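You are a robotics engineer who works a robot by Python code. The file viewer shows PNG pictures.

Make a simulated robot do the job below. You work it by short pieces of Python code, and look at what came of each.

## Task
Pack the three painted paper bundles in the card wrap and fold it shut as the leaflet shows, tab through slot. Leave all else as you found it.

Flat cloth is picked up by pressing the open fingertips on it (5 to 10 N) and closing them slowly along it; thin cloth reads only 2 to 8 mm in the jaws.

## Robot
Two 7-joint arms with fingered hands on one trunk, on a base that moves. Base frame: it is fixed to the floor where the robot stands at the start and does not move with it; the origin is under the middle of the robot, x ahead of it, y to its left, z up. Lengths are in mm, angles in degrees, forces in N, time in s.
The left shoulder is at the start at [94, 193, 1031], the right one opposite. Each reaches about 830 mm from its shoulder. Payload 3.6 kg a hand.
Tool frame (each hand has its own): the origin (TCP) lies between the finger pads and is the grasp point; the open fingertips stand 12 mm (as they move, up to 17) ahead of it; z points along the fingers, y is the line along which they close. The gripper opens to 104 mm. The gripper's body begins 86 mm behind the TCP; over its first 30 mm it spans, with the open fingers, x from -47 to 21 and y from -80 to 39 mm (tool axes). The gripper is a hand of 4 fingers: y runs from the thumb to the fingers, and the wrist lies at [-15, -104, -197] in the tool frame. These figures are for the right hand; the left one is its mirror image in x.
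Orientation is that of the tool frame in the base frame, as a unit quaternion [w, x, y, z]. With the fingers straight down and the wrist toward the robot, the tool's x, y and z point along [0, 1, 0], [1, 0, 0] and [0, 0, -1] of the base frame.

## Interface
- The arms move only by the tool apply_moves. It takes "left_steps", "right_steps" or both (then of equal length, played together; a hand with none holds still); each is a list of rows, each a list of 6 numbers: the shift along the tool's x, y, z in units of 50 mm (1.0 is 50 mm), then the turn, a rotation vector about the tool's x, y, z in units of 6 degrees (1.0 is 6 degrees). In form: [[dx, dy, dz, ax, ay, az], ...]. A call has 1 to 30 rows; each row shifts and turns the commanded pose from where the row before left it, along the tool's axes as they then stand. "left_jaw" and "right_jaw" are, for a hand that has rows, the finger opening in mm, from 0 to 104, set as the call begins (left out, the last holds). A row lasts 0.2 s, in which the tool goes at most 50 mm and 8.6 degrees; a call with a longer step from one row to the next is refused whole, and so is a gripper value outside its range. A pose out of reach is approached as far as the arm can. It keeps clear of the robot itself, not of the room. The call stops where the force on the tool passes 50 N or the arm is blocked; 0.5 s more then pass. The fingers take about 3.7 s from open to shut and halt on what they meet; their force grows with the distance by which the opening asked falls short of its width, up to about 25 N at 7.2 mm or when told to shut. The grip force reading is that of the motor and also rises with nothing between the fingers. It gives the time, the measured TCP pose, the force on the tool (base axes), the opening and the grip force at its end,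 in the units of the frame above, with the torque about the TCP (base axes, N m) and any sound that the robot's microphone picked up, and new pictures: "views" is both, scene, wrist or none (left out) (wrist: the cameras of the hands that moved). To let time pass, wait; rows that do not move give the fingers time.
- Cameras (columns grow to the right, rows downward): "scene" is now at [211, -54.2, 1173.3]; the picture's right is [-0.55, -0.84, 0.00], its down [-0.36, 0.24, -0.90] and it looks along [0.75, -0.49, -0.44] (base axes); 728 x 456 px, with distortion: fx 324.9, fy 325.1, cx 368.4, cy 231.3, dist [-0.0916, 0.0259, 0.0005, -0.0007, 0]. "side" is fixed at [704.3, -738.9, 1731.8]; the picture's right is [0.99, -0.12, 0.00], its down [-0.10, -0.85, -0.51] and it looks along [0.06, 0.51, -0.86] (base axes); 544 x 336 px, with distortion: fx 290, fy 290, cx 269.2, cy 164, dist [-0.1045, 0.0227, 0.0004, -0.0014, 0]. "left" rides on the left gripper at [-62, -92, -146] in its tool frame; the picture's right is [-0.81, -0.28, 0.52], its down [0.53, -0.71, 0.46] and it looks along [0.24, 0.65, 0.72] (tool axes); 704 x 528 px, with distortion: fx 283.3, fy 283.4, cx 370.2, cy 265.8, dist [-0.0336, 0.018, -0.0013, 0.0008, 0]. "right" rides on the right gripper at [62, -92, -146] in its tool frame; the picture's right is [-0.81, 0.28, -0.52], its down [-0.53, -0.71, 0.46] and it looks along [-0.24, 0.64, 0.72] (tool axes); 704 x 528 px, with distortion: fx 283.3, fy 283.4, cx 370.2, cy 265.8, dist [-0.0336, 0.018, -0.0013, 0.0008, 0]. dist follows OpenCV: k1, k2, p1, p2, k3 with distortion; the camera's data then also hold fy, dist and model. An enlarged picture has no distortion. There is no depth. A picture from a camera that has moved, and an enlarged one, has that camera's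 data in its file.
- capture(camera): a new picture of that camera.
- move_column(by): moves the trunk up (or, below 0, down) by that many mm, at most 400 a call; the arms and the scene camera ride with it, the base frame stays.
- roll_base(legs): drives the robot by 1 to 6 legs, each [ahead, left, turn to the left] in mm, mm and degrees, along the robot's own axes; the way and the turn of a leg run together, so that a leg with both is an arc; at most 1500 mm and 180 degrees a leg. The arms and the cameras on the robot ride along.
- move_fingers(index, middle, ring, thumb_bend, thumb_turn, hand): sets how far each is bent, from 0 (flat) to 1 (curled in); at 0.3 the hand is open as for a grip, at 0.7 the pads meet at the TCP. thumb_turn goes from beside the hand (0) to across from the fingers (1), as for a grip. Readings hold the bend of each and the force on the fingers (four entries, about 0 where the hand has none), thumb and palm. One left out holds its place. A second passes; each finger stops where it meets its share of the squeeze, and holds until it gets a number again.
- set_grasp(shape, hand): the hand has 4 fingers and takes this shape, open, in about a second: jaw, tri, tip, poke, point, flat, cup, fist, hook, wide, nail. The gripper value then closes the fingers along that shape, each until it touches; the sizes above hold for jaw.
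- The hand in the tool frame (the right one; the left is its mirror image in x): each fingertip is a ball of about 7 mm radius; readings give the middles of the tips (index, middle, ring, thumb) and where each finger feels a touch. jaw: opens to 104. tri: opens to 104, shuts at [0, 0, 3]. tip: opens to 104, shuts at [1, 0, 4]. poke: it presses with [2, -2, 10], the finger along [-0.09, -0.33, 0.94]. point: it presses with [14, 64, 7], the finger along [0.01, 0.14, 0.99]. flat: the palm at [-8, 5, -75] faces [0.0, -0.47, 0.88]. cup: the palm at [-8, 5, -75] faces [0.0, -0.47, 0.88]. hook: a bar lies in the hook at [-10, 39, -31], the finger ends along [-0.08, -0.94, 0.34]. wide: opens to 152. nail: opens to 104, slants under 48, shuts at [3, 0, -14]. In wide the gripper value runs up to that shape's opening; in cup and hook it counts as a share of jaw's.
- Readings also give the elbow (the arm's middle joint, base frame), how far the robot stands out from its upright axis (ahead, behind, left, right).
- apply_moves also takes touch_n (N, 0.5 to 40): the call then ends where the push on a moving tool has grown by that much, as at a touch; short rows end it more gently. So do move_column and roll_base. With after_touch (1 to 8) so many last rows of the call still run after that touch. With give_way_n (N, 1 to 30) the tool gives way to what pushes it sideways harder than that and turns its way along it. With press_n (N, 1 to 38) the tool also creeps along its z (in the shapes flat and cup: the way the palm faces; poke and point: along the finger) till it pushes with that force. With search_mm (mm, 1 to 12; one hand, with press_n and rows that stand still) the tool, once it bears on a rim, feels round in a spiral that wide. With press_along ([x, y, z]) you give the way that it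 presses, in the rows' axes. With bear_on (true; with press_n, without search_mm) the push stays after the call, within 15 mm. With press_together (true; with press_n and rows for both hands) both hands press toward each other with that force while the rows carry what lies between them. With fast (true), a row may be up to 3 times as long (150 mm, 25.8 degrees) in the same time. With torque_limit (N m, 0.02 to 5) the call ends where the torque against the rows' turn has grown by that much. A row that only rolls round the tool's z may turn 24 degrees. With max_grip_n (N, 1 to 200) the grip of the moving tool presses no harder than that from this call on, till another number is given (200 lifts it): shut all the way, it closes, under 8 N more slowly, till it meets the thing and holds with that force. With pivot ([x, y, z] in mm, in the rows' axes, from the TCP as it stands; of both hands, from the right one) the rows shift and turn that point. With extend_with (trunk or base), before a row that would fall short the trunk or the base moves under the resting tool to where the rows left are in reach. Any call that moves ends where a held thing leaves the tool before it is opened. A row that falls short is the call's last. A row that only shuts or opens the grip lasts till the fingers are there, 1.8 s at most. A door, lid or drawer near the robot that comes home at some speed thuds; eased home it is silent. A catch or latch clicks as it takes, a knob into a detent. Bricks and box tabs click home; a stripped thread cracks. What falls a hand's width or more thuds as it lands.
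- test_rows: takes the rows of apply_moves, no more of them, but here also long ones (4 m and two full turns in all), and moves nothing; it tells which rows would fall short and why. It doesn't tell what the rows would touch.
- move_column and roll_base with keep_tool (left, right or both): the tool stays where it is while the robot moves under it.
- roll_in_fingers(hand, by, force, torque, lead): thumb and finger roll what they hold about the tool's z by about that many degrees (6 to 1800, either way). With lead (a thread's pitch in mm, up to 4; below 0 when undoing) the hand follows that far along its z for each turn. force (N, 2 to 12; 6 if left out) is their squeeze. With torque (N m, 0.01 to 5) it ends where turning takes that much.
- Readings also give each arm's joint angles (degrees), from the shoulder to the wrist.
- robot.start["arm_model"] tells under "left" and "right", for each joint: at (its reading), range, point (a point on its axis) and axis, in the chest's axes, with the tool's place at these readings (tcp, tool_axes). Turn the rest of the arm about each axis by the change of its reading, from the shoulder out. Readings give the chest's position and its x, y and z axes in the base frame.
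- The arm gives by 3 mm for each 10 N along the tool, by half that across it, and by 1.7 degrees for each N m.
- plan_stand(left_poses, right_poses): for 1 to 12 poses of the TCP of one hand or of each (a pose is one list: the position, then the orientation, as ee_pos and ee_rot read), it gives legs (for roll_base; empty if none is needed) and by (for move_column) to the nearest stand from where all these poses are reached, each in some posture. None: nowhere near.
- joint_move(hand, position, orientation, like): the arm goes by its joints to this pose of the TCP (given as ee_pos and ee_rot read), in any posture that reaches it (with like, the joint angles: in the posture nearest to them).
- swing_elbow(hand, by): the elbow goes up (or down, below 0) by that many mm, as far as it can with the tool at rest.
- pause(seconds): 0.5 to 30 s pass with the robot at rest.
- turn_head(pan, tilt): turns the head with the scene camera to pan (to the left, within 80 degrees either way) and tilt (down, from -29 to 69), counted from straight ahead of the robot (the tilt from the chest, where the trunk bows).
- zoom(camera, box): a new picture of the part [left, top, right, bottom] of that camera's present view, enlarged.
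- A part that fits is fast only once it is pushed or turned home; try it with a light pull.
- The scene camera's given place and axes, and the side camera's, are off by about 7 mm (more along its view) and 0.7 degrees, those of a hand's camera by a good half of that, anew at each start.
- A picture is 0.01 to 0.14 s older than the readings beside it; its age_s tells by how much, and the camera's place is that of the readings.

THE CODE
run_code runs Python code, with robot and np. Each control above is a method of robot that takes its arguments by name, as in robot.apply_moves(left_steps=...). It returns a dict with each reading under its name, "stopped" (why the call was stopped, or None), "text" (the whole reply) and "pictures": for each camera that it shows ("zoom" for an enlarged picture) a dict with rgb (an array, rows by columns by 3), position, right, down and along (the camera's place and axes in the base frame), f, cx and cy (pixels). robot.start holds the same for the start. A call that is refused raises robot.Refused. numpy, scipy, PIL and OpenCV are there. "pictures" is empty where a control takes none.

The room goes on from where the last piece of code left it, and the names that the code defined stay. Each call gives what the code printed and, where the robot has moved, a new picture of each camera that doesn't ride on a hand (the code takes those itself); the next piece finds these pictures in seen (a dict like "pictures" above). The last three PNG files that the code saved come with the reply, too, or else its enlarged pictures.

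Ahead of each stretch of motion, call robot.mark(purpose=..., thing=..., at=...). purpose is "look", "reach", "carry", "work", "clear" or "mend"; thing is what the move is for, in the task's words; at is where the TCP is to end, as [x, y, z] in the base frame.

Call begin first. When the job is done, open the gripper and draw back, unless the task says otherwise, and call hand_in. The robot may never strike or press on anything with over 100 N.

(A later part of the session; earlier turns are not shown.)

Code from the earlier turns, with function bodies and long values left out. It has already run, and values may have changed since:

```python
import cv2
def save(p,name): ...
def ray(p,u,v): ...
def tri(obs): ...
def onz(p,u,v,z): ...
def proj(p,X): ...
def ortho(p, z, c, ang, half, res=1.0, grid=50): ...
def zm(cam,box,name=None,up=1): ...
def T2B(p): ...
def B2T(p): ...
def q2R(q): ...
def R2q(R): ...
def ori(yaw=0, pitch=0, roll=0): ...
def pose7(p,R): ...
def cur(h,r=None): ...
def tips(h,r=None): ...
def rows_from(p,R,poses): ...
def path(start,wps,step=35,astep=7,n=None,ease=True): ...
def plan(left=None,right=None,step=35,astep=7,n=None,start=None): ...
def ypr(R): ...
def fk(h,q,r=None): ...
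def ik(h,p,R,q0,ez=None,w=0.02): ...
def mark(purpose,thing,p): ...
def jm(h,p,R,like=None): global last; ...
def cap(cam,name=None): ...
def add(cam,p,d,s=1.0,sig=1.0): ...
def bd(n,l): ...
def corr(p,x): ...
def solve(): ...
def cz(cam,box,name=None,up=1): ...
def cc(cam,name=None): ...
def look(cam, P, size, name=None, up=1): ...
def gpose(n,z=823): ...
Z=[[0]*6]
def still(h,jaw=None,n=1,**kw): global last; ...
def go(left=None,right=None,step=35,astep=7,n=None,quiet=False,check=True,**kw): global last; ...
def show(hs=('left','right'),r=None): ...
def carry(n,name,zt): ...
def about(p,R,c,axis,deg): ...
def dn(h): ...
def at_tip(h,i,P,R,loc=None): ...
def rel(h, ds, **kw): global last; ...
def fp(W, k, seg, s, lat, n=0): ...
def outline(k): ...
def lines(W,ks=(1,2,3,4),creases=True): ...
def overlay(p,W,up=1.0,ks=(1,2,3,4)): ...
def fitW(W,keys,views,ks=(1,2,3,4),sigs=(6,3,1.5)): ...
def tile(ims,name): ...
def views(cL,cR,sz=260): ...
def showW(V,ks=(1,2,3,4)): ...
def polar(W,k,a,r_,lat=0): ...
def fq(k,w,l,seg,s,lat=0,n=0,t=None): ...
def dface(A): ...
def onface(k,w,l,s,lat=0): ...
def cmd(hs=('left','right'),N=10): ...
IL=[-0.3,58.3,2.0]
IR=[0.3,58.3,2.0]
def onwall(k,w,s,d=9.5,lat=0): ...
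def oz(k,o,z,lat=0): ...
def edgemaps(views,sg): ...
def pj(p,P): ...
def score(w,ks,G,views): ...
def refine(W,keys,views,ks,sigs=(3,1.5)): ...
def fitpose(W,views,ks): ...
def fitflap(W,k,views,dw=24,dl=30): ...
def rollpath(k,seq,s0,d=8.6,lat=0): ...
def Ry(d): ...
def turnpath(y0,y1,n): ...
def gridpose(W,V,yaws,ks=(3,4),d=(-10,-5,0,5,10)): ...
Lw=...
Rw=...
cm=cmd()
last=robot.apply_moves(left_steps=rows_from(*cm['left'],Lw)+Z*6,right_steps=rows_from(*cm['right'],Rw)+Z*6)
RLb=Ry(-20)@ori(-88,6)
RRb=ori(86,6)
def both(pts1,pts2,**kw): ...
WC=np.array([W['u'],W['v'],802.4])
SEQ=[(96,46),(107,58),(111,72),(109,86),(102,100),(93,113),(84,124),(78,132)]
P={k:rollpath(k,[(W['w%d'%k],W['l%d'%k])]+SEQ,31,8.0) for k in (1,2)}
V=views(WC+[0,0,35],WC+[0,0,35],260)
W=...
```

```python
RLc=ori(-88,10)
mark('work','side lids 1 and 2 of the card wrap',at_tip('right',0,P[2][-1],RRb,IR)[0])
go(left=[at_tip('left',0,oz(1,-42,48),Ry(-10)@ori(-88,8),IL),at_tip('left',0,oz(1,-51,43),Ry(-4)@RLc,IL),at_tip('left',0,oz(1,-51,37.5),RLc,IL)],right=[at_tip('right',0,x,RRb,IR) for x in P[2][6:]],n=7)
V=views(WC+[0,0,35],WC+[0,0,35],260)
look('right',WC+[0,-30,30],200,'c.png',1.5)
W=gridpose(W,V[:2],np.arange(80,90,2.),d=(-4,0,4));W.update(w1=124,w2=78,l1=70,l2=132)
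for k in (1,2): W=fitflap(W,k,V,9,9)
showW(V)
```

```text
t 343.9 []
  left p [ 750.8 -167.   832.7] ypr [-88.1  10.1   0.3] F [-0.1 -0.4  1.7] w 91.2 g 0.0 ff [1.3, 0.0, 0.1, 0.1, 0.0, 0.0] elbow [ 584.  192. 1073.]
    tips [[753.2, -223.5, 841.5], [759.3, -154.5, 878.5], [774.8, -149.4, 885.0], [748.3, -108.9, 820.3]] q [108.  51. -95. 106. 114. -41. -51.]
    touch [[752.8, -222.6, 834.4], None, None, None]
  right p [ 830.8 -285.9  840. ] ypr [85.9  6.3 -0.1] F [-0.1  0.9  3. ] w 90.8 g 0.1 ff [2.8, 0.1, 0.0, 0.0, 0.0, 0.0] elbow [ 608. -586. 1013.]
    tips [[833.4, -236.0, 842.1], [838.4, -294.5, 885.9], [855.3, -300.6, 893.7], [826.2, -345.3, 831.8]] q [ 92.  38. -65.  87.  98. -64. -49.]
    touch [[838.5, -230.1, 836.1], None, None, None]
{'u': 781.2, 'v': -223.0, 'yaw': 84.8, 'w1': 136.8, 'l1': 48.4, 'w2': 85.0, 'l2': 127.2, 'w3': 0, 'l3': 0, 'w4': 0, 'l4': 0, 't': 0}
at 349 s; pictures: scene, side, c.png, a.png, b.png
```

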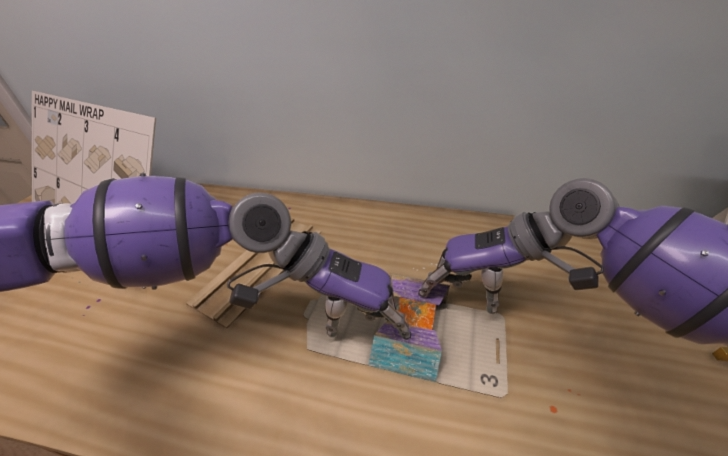

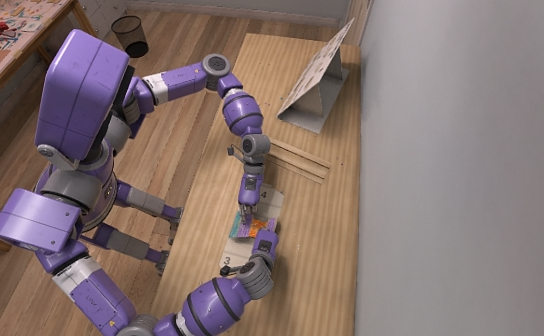

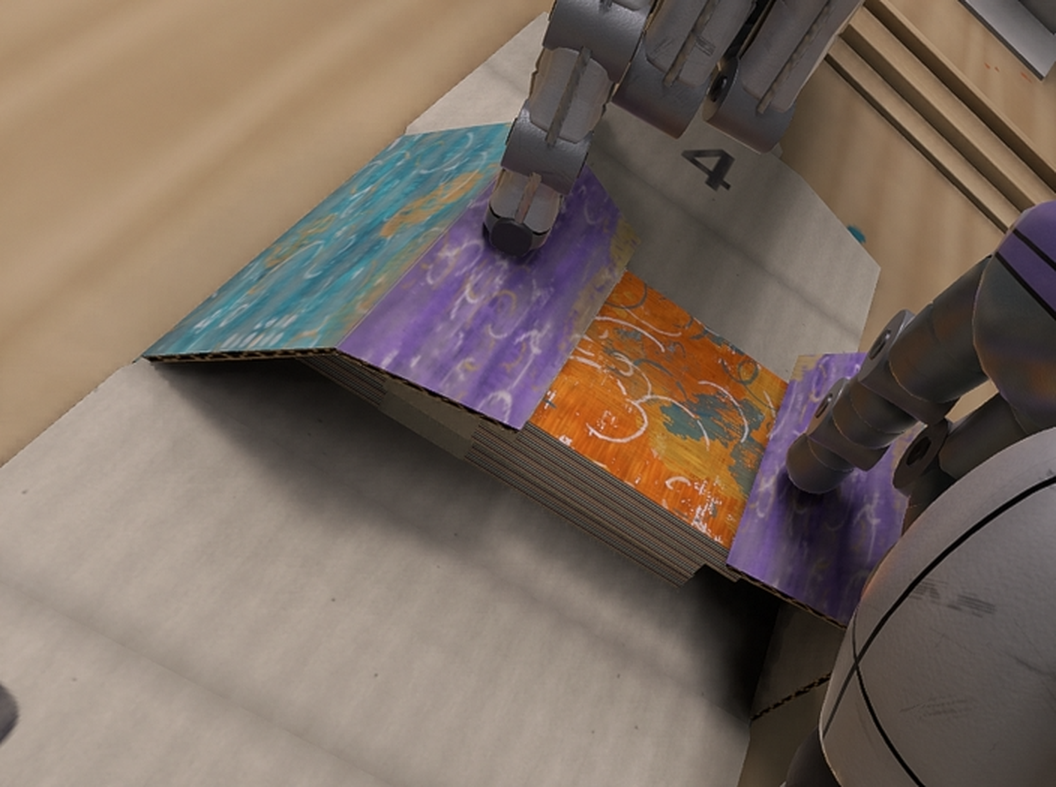

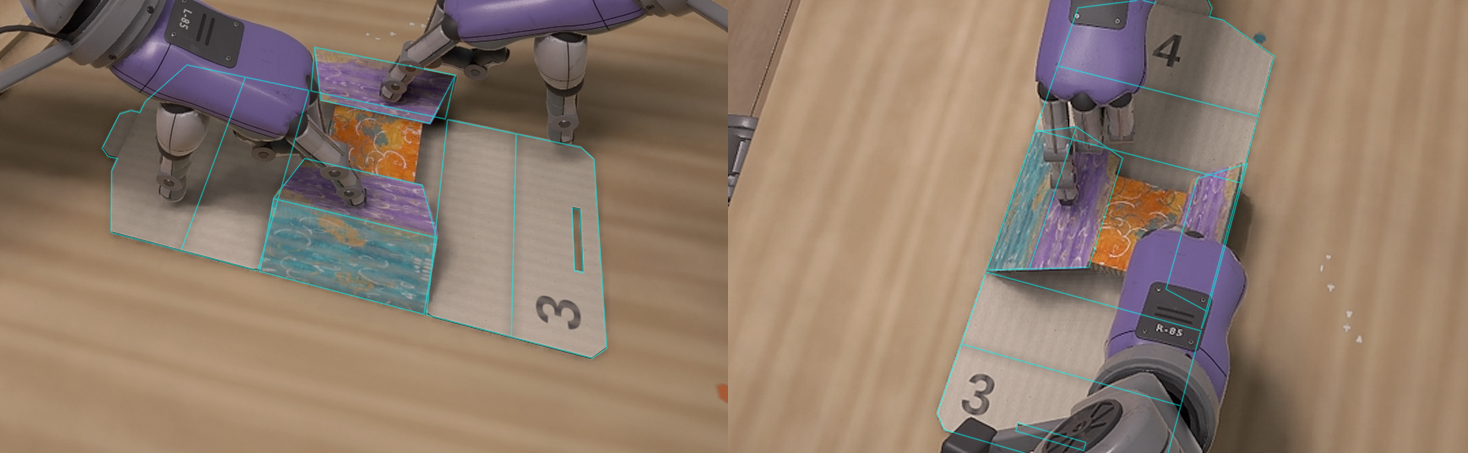

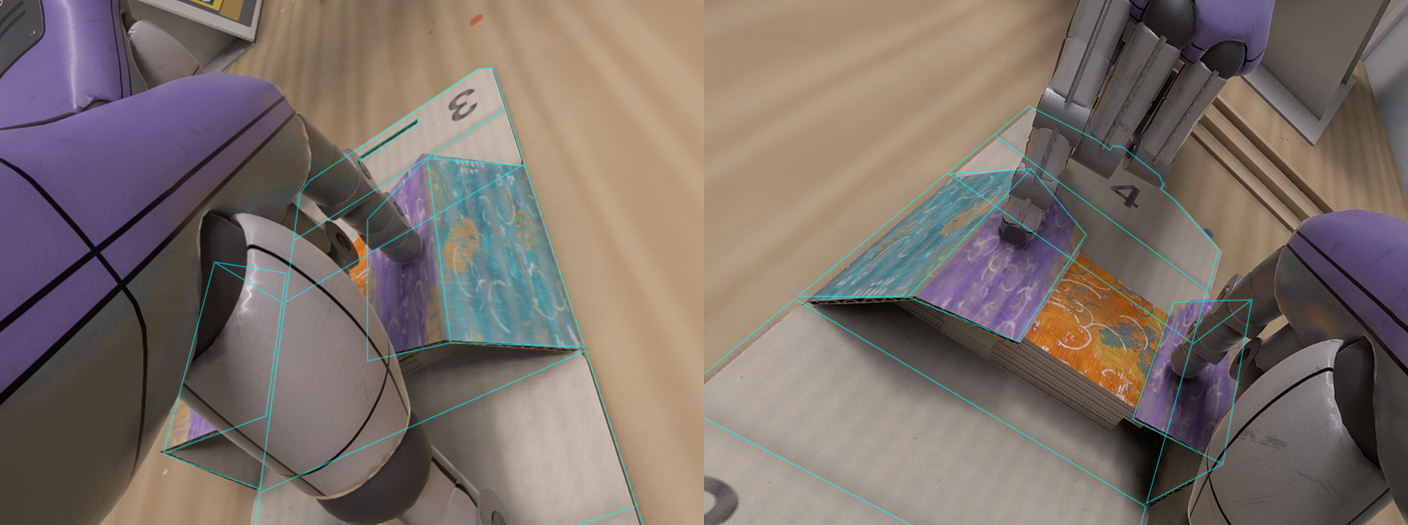

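```python
mark('work','side lid 1 of the card wrap',at_tip('left',0,oz(1,-12,39),RLc,IL)[0])
go(left=[at_tip('left',0,P_,RLc,IL) for P_ in (oz(1,-47,43),oz(1,-58,44),oz(1,-57,36.5))],step=5)
V=views(WC+[0,0,35],WC+[0,0,35],260)
look('right',WC+[0,-30,30],200,'c.png',1.5)
W=gridpose(W,V[:2],np.arange(80,90,2.),d=(-4,0,4));W.update(w1=135,l1=54)
for k in (1,2): W=fitflap(W,k,V,6,9)
showW(V)
T=tips('left')[0];d=fp(W,1,1,1,0)-fp(W,1,1,0,0);print('s',(T-fp(W,1,1,0,0))@d)
```

```text
t 355.8 []
  left p [ 766.  -166.9  830.8] ypr [-88.1  10.    0.3] F [0.8 1.  0.4] w 99.0 g 0.0 ff [0.5, 0.0, 0.0, 0.1, 0.1, 0.1] elbow [ 585.  185. 1070.]
    tips [[768.0, -225.7, 839.1], [774.5, -154.6, 876.6], [790.0, -149.4, 883.1], [763.6, -108.8, 818.5]] q [108.  49. -94. 102. 115. -42. -53.]
    touch [[766.3, -226.2, 832.7], None, None, None]
{'u': 781.0, 'v': -222.8, 'yaw': 84.9, 'w1': 136.3, 'l1': 50.5, 'w2': 80.2, 'l2': 129.2, 'w3': 0, 'l3': 0, 'w4': 0, 'l4': 0, 't': 0}
s 26.12642567223229
at 362 s; pictures: scene, side, c.png, a.png, b.png
```

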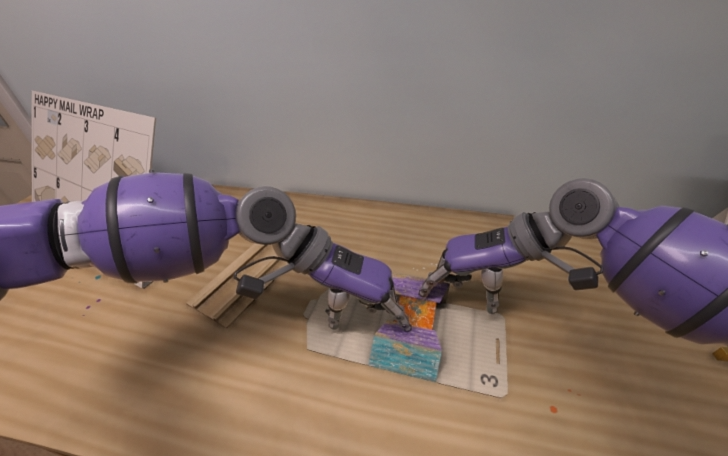

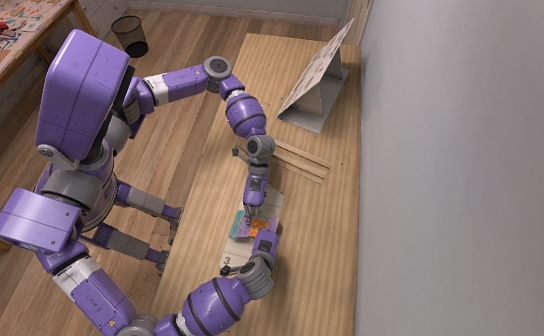

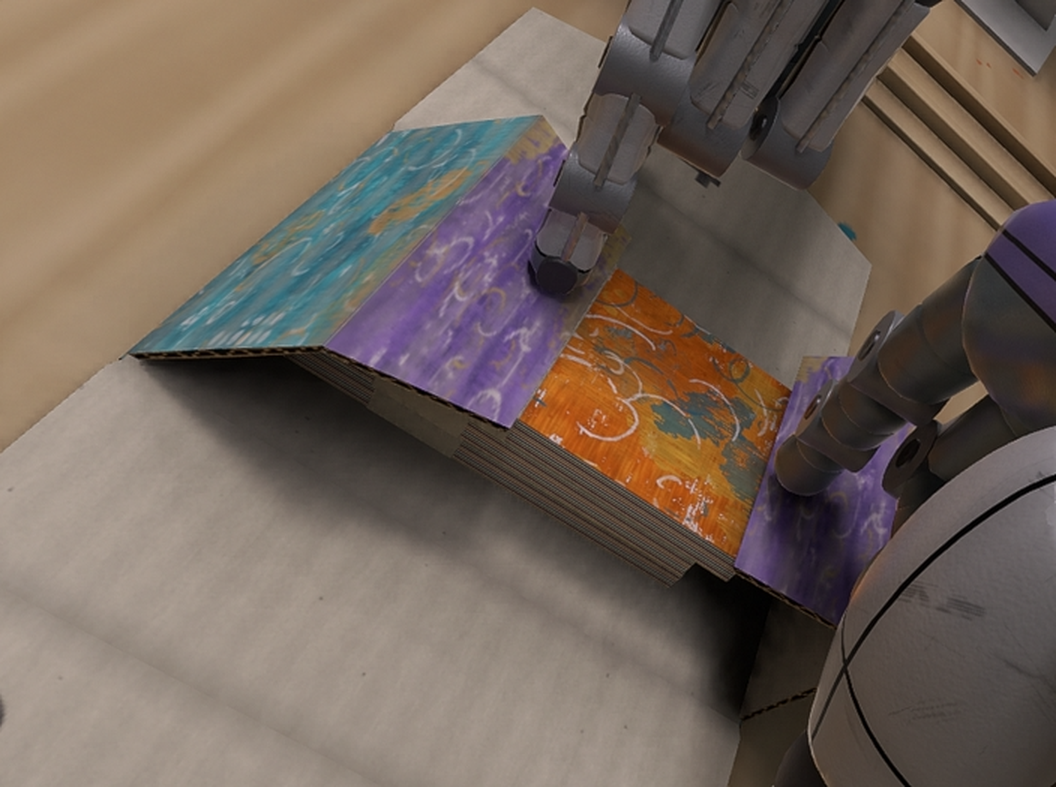

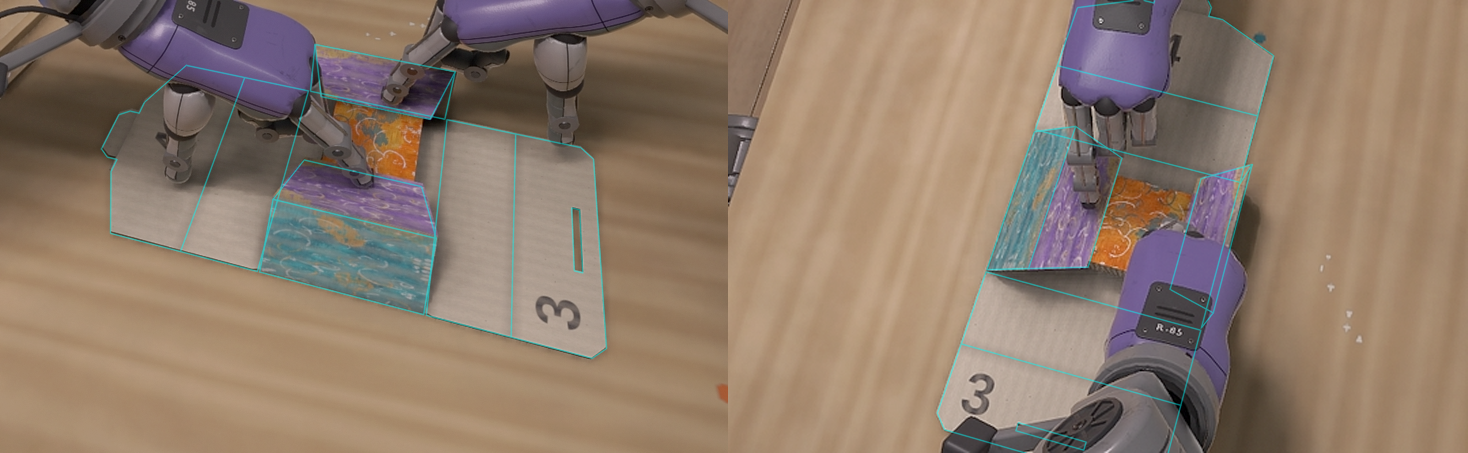

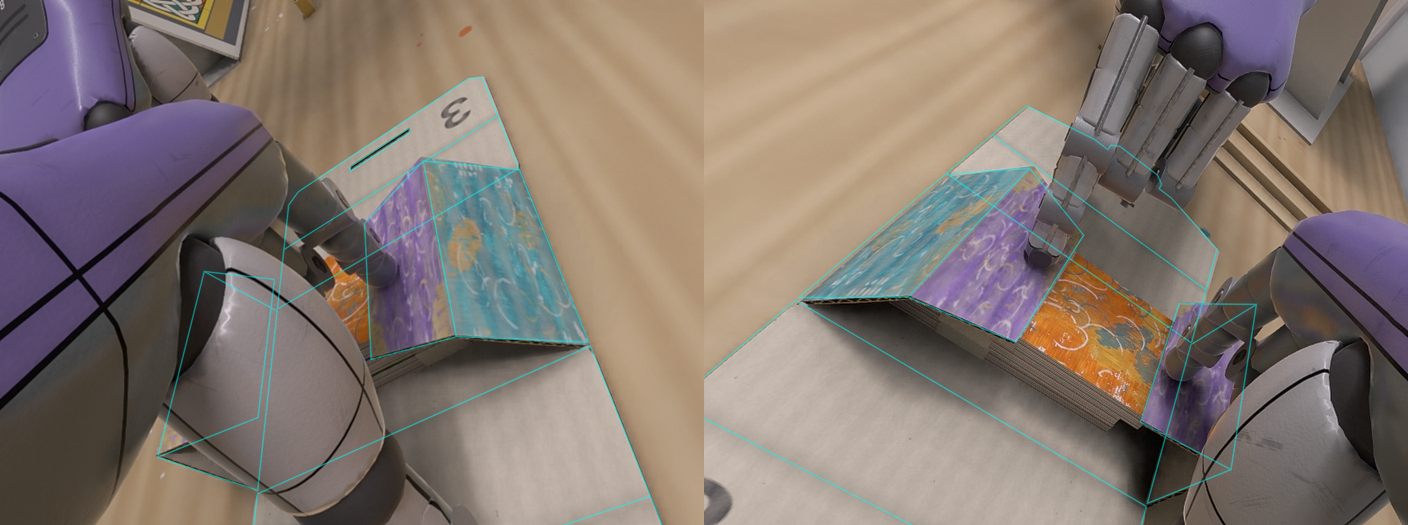

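```python
P1=rollpath(1,[(136.3,50.5),(125,68),(114,85),(103,101),(93,114),(85,125),(79,132)],26,8.0)
p0,R0=cmd(['left'])['left']
go(left=[(p0+x-P1[0],R0) for x in P1[1:]],step=5,touch_n=6)
V=views(WC+[0,0,35],WC+[0,0,35],260)
look('right',WC+[0,-30,30],200,'c.png',1.5)
W=gridpose(W,V[:2],np.arange(80,90,2.),d=(-4,0,4));W.update(w1=82,l1=128)
for k in (1,2): W=fitflap(W,k,V,9,9)
showW(V)
```

```text
t 373.8 []
  left p [ 723.8 -162.7  834.7] ypr [-87.7  10.5  -0.2] F [2.  1.2 2.8] w 90.8 g 0.0 ff [3.1, 0.0, 0.0, 0.0, 0.0, 0.0] elbow [ 570.  205. 1080.]
    tips [[724.9, -214.3, 840.5], [732.6, -149.9, 880.4], [748.1, -144.6, 886.7], [721.0, -104.7, 821.9]] q [109.  54. -97. 112. 111. -38. -47.]
    touch [[724.3, -214.4, 835.3], None, None, None]
{'u': 778.2, 'v': -225.8, 'yaw': 75.4, 'w1': 74.9, 'l1': 144.7, 'w2': 81.9, 'l2': 114.2, 'w3': 0, 'l3': 0, 'w4': 0, 'l4': 0, 't': 0}
at 379 s; pictures: scene, side, c.png, a.png, b.png
```

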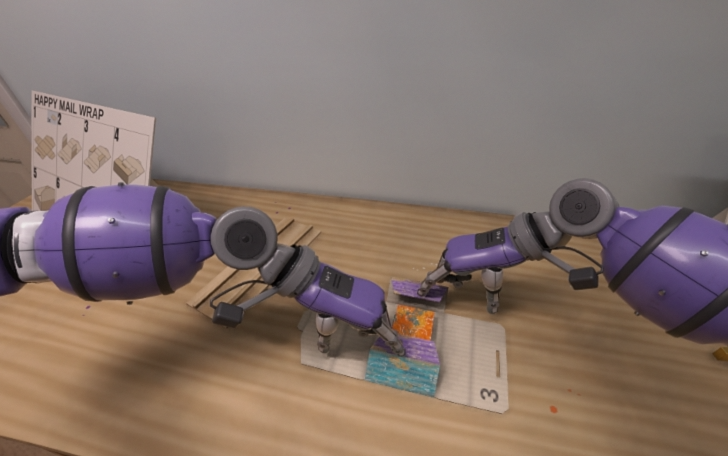

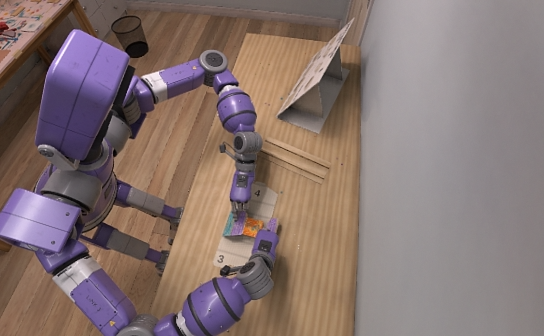

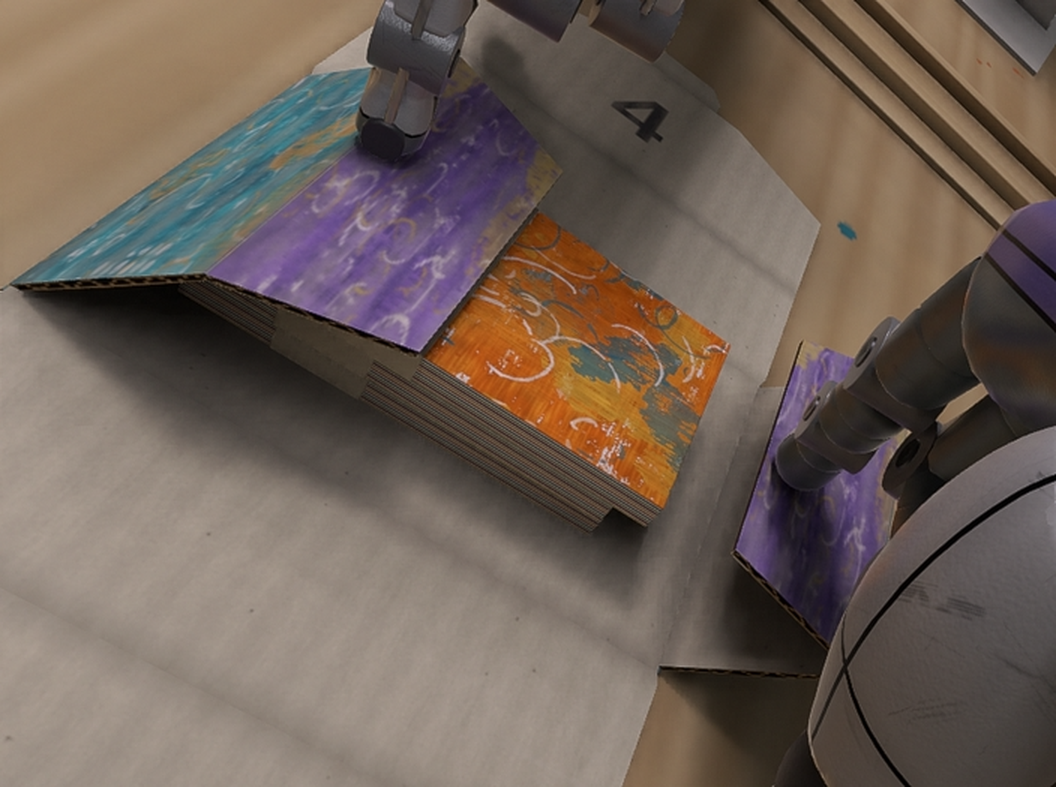

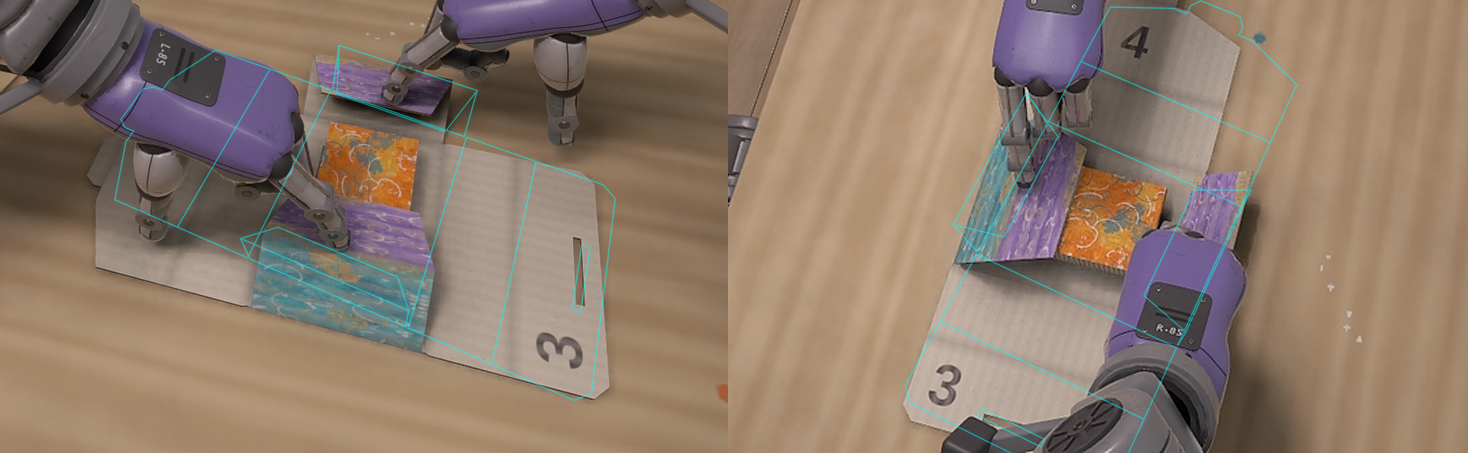

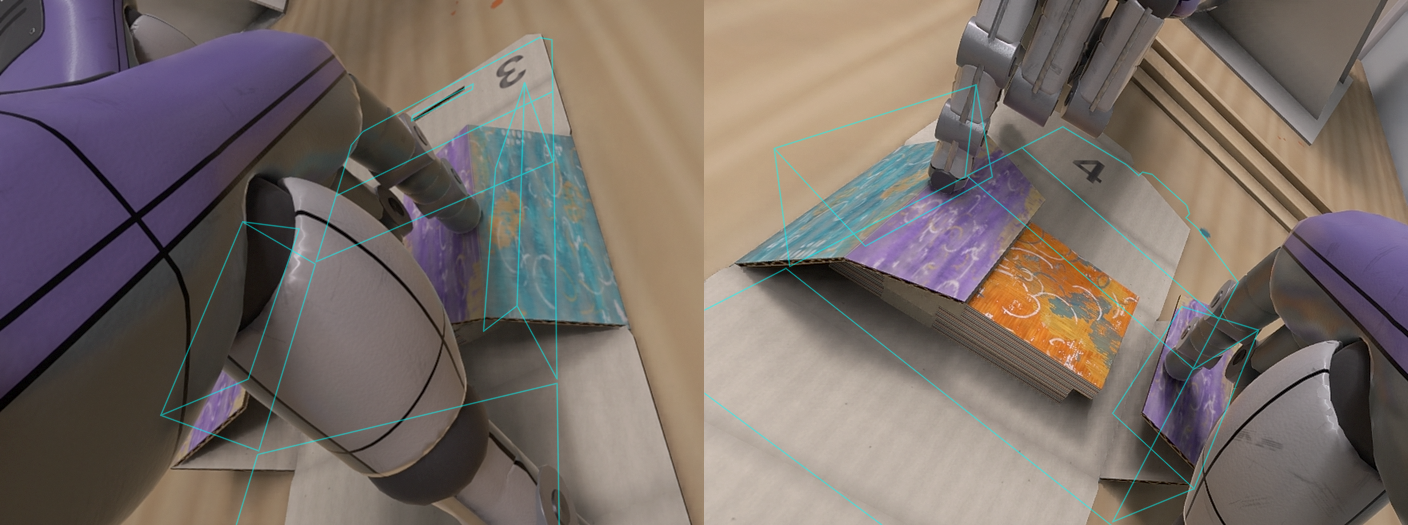

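```python
W.update(u=760,v=-223,yaw=86);W=gridpose(W,V[:2],np.arange(82,92,2.),d=(-4,0,4));print(W)
WC=np.array([W['u'],W['v'],802.4])
mark('mend','side lids 1 and 2 of the card wrap',at_tip('left',0,oz(1,-10,88),RLc,IL)[0])
go(left=[at_tip('left',0,oz(1,*x),RLc,IL) for x in [(-20,48),(0,53),(18,54),(14,72),(4,86),(-10,88)]],right=[at_tip('right',0,oz(2,*x),RRb,IR) for x in [(-16,46),(-16,58),(-10,78)]],step=9)
V=views(WC+[0,0,45],WC+[0,0,45],280)
look('right',oz(1,-10,72),90,'c.png',1.5)
W=gridpose(W,V[:2],np.arange(82,92,2.),d=(-4,0,4));W.update(w1=84,l1=40,w2=74,l2=78)
for k in (1,2): W=fitflap(W,k,V,12,15)
showW(V)
```

```text
{'u': 759.1, 'v': -220.8, 'yaw': 85.2, 'w1': 74.9, 'l1': 144.7, 'w2': 81.9, 'l2': 114.2, 'w3': 0, 'l3': 0, 'w4': 0, 'l4': 0, 't': 0}
t 386.7 []
  left p [ 694.9 -159.7  881.7] ypr [-87.9  10.   -0.3] F [0.5 0.1 0.8] w 99.0 g 0.1 ff [0.1, 0.0, 0.1, 0.0, 0.0, 0.1] elbow [ 553.  221. 1102.]
    tips [[696.6, -216.7, 890.6], [703.8, -147.4, 927.5], [719.4, -142.2, 933.8], [692.3, -101.6, 869.4]] q [115.  59. -96. 121. 110. -41. -40.]
  right p [ 817.2 -284.6  875.7] ypr [85.9  5.8 -0.1] F [-1.   0.5  0.8] w 93.0 g 0.0 ff [0.0, 0.1, 0.1, 0.1, 0.0, 0.0] elbow [ 605. -597. 1027.]
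    tips [[820.6, -226.4, 879.6], [824.8, -292.9, 921.7], [841.7, -298.9, 929.4], [812.5, -344.2, 868.0]] q [ 96.  40. -65.  92.  99. -66. -43.]
{'u': 758.6, 'v': -221.6, 'yaw': 85.6, 'w1': 82.0, 'l1': 41.9, 'w2': 75.5, 'l2': 80.4, 'w3': 0, 'l3': 0, 'w4': 0, 'l4': 0, 't': 0}
at 392 s; pictures: scene, side, c.png, a.png, b.png
```

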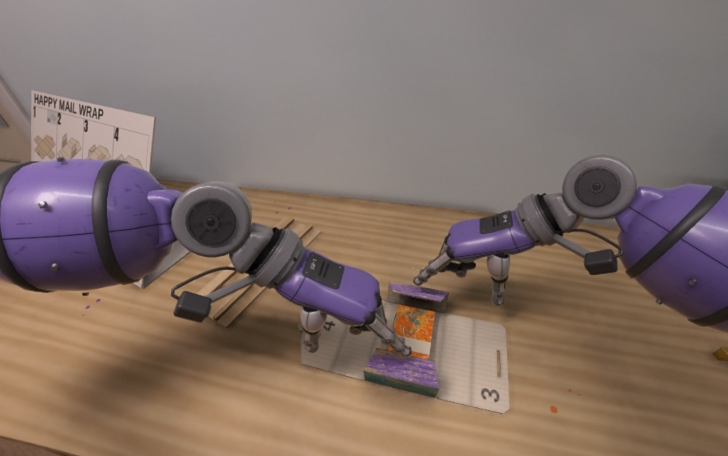

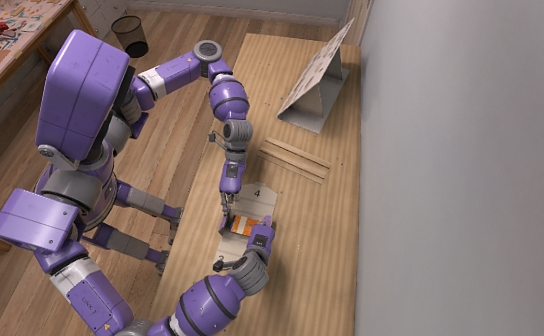

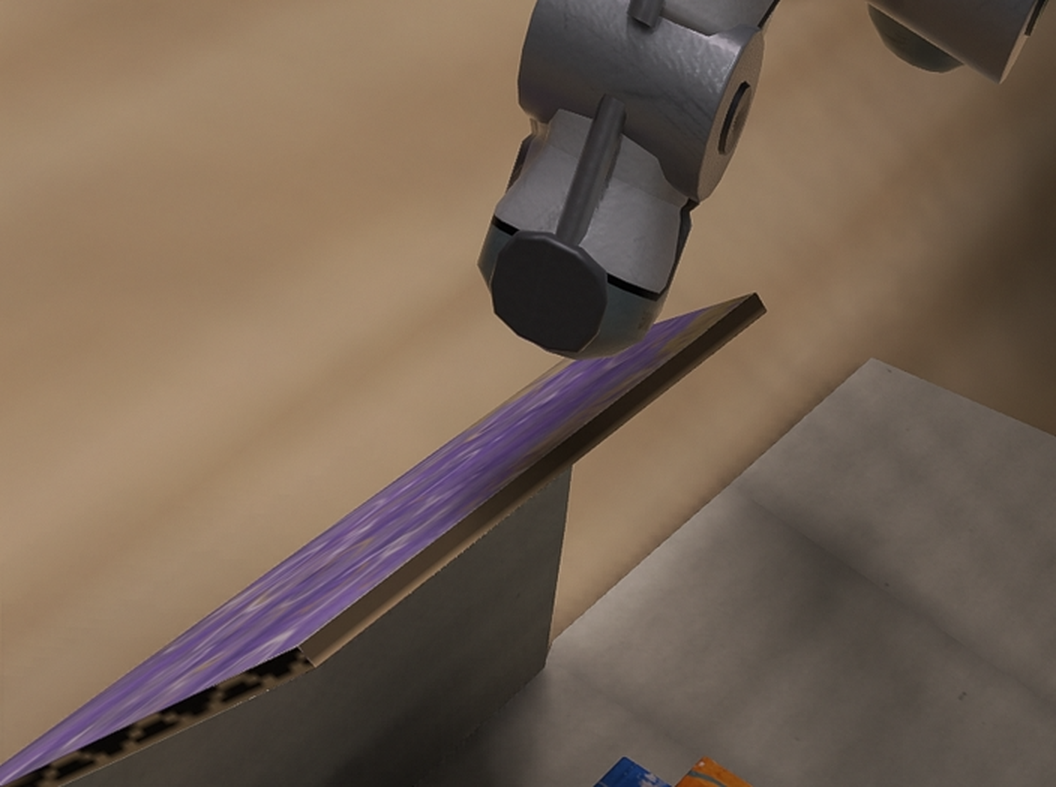

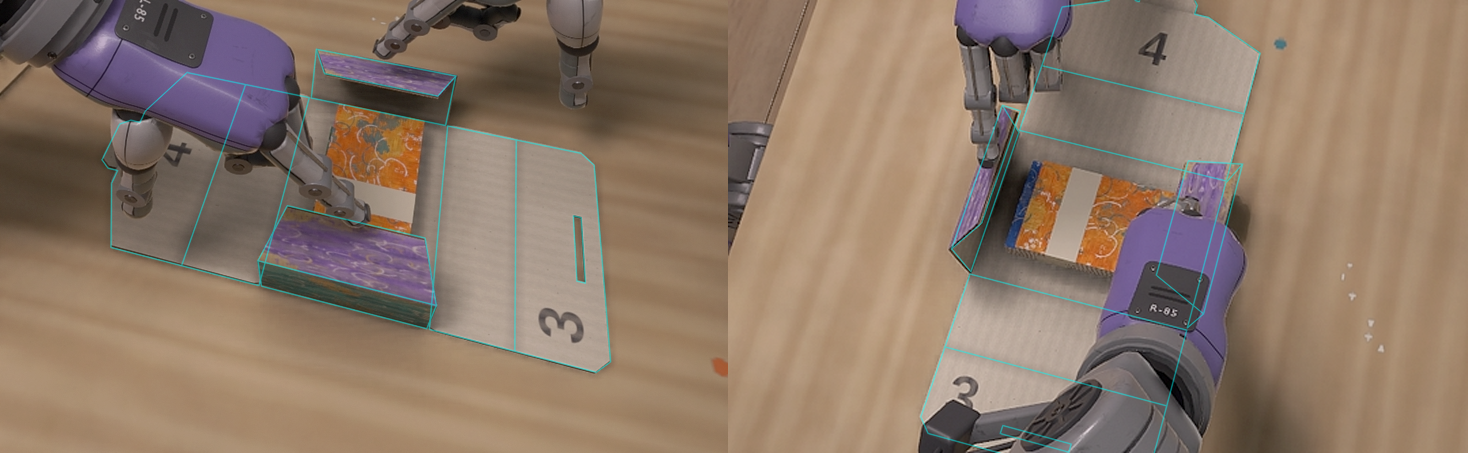

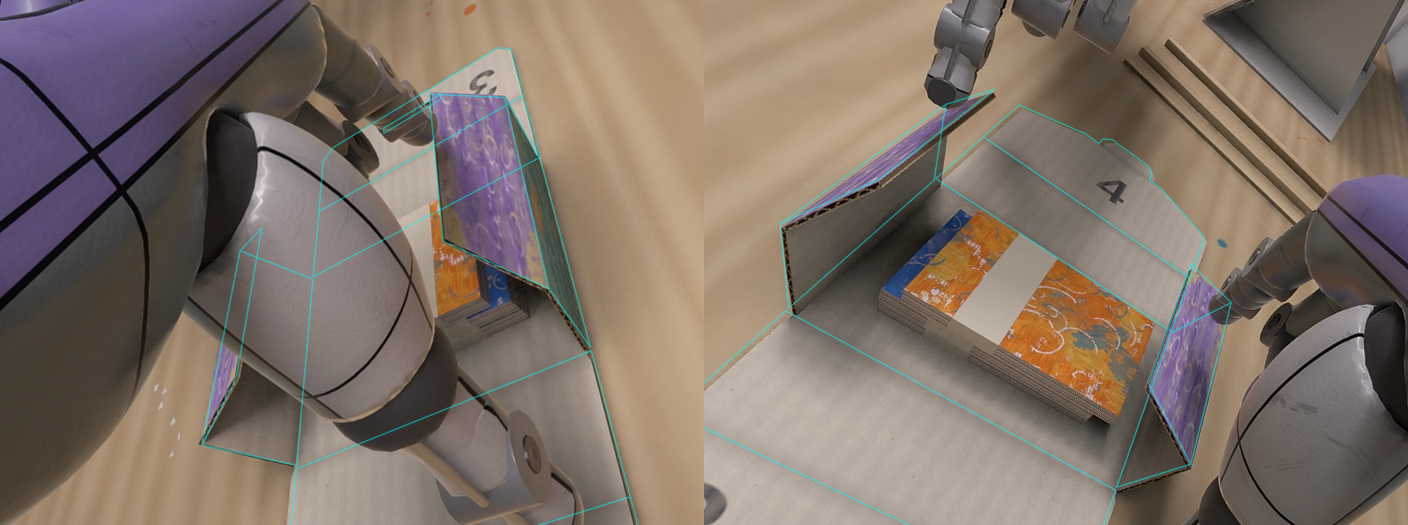

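```python
def ov2(p,ks,hands=(('left',0),),up=1.0):
    im=overlay(p,W,up,ks)
    for h,i in hands:
        T=tips(h)[i];uv=pj(p,T)*up;d=(T2B(T)-p['position'])@p['along']
        cv2.circle(im,(int(uv[0]),int(uv[1])),int(7.3*p['f']/d*up),(255,255,0),1,cv2.LINE_AA)
    return im
E0=fp(W,1,1,35,0,-0.75);inw=oz(1,-1,0)-oz(1,0,0)
off=-1.2*inw+[0,0,7.2]
p0,R0=cmd(['left'])['left'];T0=p0+R0@np.array(last['left_fingertips'][0]);print(T0,tips('left')[0],E0+off)
ILc=last['left_fingertips'][0]
mark('work','side lid 1 of the card wrap',at_tip('left',0,oz(1,-24,34),RLc,IL)[0])
go(left=[at_tip('left',0,x,RLc,ILc) for x in (E0+off+[0,0,3],E0+off,fq(1,84,50,1,35,0,-.75)+off,fq(1,90,60,1,35,0,-.75)+off)],step=3.5)
V=views(WC+[0,0,45],WC+[0,0,45],280)
T=tips('left')[0];Z3=[look('right',T,70),look('side',T,70)]
W.update(w1=90,l1=58);W=fitflap(W,1,V,9,12);showW(V);tile([ov2(p,(1,)) for p in Z3],'c.png')
print((T-fp(W,1,1,35,0,-.75))@inw,(T-fp(W,1,1,35,0,-.75))[2])
```

```text
[ 697.9 -215.6  890.8] [ 696.6 -216.7  890.6] [ 699.5 -217.1  881. ]
t 403.7 []
  left p [ 714.7 -161.2  861.8] ypr [-87.9  10.1  -0.3] F [ 0.3 -0.4  0.8] w 96.5 g 0.0 ff [0.4, 0.0, 0.1, 0.1, 0.0, 0.0] elbow [ 562.  208. 1092.]
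    tips [[716.8, -217.3, 868.5], [723.7, -148.8, 907.5], [739.2, -143.6, 913.8], [712.1, -103.2, 849.4]] q [112.  56. -96. 116. 110. -41. -44.]
{'u': 758.6, 'v': -221.6, 'yaw': 85.6, 'w1': 97.5, 'l1': 50.2, 'w2': 75.5, 'l2': 80.4, 'w3': 0, 'l3': 0, 'w4': 0, 'l4': 0, 't': 0}
-5.825178917218222 4.878242887229703
at 410 s; pictures: scene, side, a.png, b.png, c.png
```

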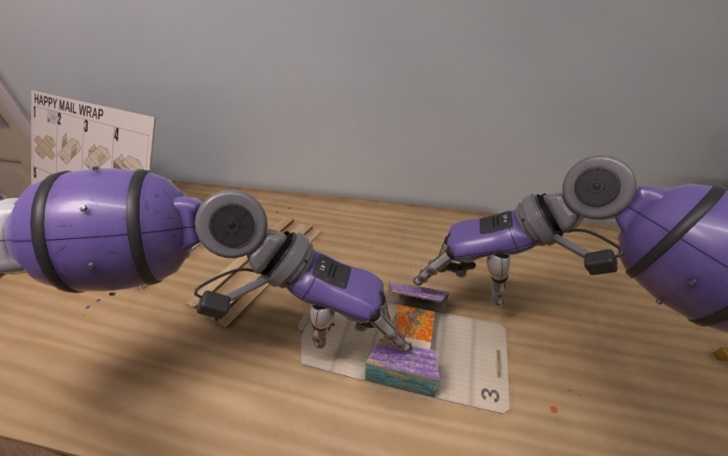

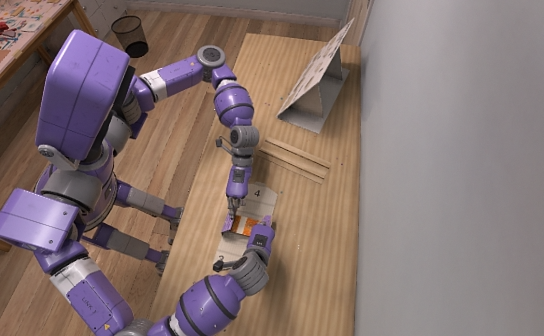

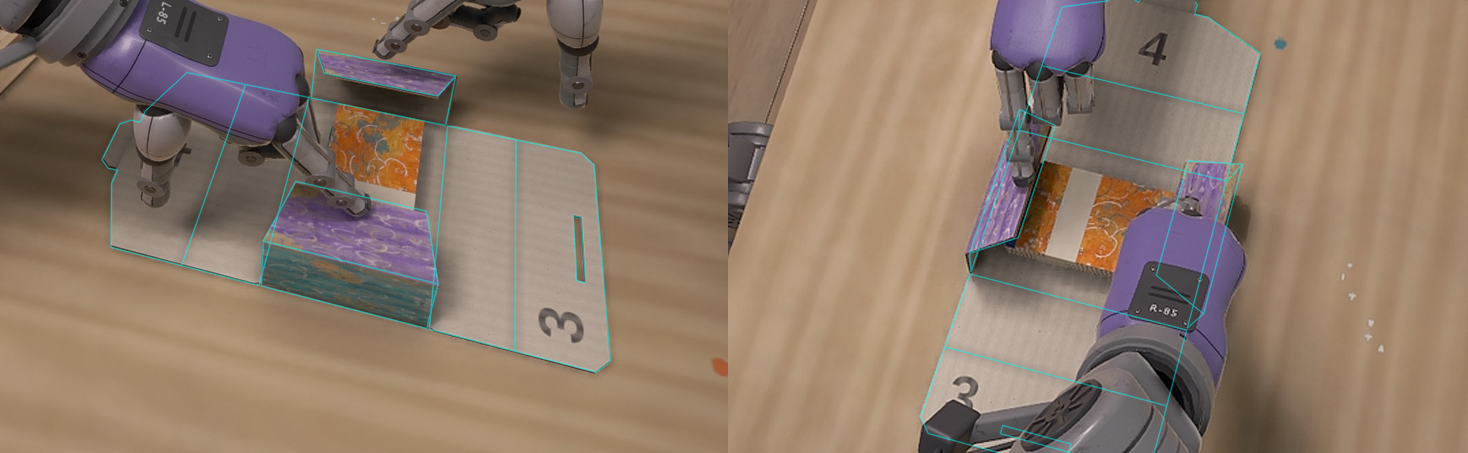

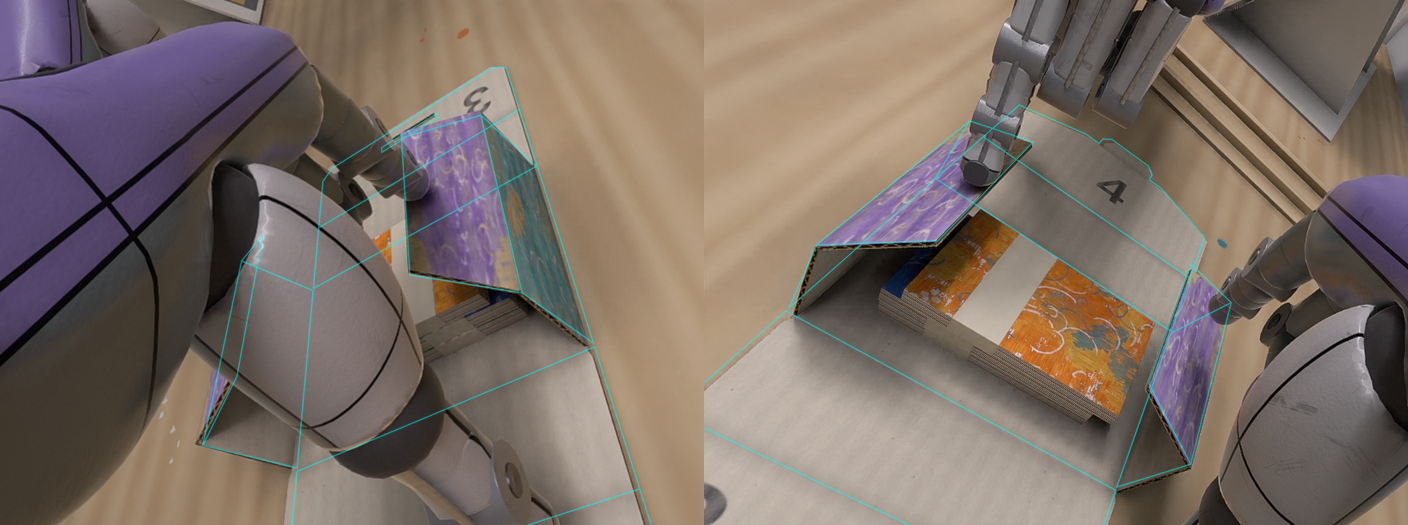

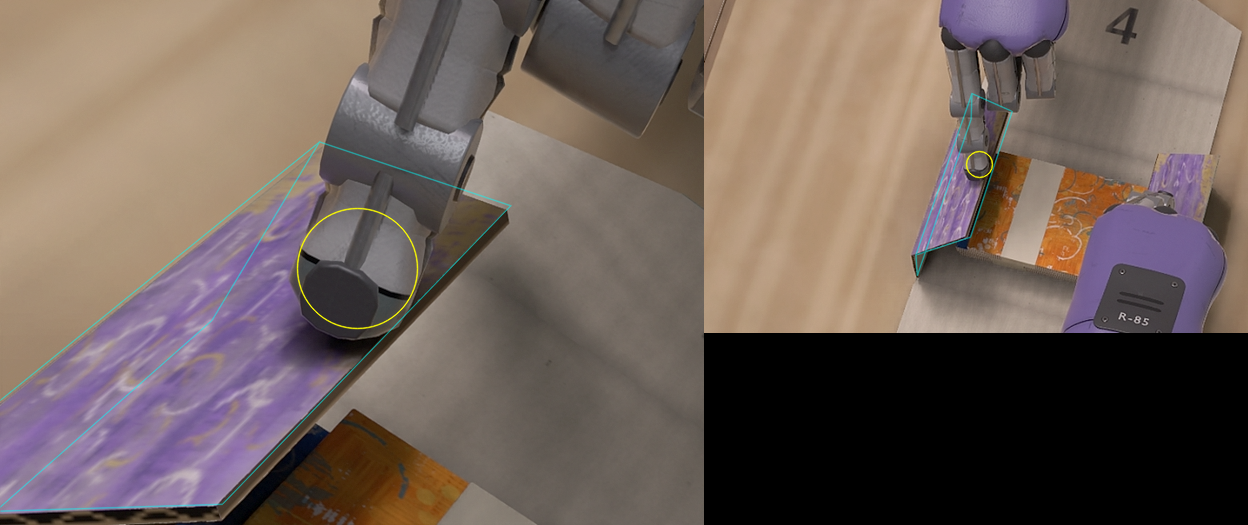

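```python
RRh=ori(86,-3)
Ph=fp(W,3,0,22,0)+[0,0,9]
mark('reach','card wrap',at_tip('right',0,Ph,RRh,IR)[0])
go(right=[at_tip('right',0,[790,-275,872],ori(86,2),IR),at_tip('right',0,Ph+[0,0,20],RRh,IR),at_tip('right',0,Ph+[0,0,3],RRh,IR)],step=18,quiet=True)
still('right',None,5,press_n=4,press_along=dn('right'))
mark('work','side lid 1 of the card wrap',at_tip('left',0,oz(1,-8,39),RLc,IL)[0])
last=robot.set_grasp(shape='tri',hand='left');show();print(last['left_fingertips'])
V=views(WC+[0,0,45],WC+[0,0,45],280)
T=tips('left')[0];Z3=[look('right',T,70),look('left',T,70)]
W=gridpose(W,V[:2],np.arange(82,92,2.),d=(-4,0,4));W.update(w1=92,l1=48);W=fitflap(W,1,V,12,12);showW(V);tile([ov2(p,(1,),(('left',0),('left',1))) for p in Z3],'c.png')
def wl(k,P):
    o=oz(k,0,0);return np.array([(P-o)@(oz(k,1,0)-o),P[2]-o[2],(P-o)@(oz(k,0,0,1)-o)])
print([wl(1,t) for t in tips('left')],wl(1,fp(W,1,1,35,0)))
```

```text
t 418.9 []
  right p [ 749.  -351.3  811.5] ypr [85.7 -2.5  0. ] F [ 0.1 -0.1  0.7] w 99.1 g 0.0 ff [2.7, 0.1, 0.1, 0.0, 0.0, 0.0] elbow [ 554. -650. 1023.]
    tips [[753.6, -292.0, 806.8], [757.2, -352.9, 858.1], [774.2, -357.8, 866.4], [744.1, -411.3, 812.5]] q [ 89.  53. -69. 107.  92. -63. -41.]
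    touch [[752.8, -293.2, 801.0], None, None, None]
t 420.2 []
  left p [ 714.6 -161.1  861.8] ypr [-87.9  10.1  -0.2] F [-0.4 -0.1  0. ] w 93.9 g 0.1 ff [0.2, 0.1, 0.0, 0.0, 0.0, 0.0] elbow [ 563.  210. 1091.]
    tips [[707.4, -218.5, 869.2], [725.6, -212.2, 866.5], [739.0, -143.5, 913.9], [712.0, -103.0, 849.4]] q [112.  56. -96. 116. 110. -41. -44.]
  right p [ 748.9 -351.3  811.4] ypr [85.7 -2.5  0. ] F [0.2 0.4 1.8] w 99.1 g 0.2 ff [2.4, 0.0, 0.0, 0.0, 0.0, 0.0] elbow [ 554. -650. 1023.]
    tips [[753.0, -293.2, 807.3], [757.1, -352.9, 858.0], [774.1, -357.8, 866.3], [744.0, -411.3, 812.4]] q [ 88.  53. -69. 107.  92. -63. -41.]
    touch [[752.7, -293.1, 800.7], None, None, None]
[[-9.3, 57.5, 2.8], [9.2, 51.5, 4.4], [24.8, -7.3, -54.3], [-0.5, -59.4, 2.0]]
{'u': 755.2, 'v': -221.2, 'yaw': 88.6, 'w1': 95.9, 'l1': 48.1, 'w2': 75.5, 'l2': 80.4, 'w3': 0, 'l3': 0, 'w4': 0, 'l4': 0, 't': 0}
[array([-23.1,  67.5,  -1.6]), array([-41.2,  64.8,  -8.3]), array([-52.9, 112.2, -77.3]), array([ -24.9,   47.7, -117.1])] [-32.7  63.3  -0. ]
at 427 s; pictures: scene, side, a.png, b.png, c.png
```

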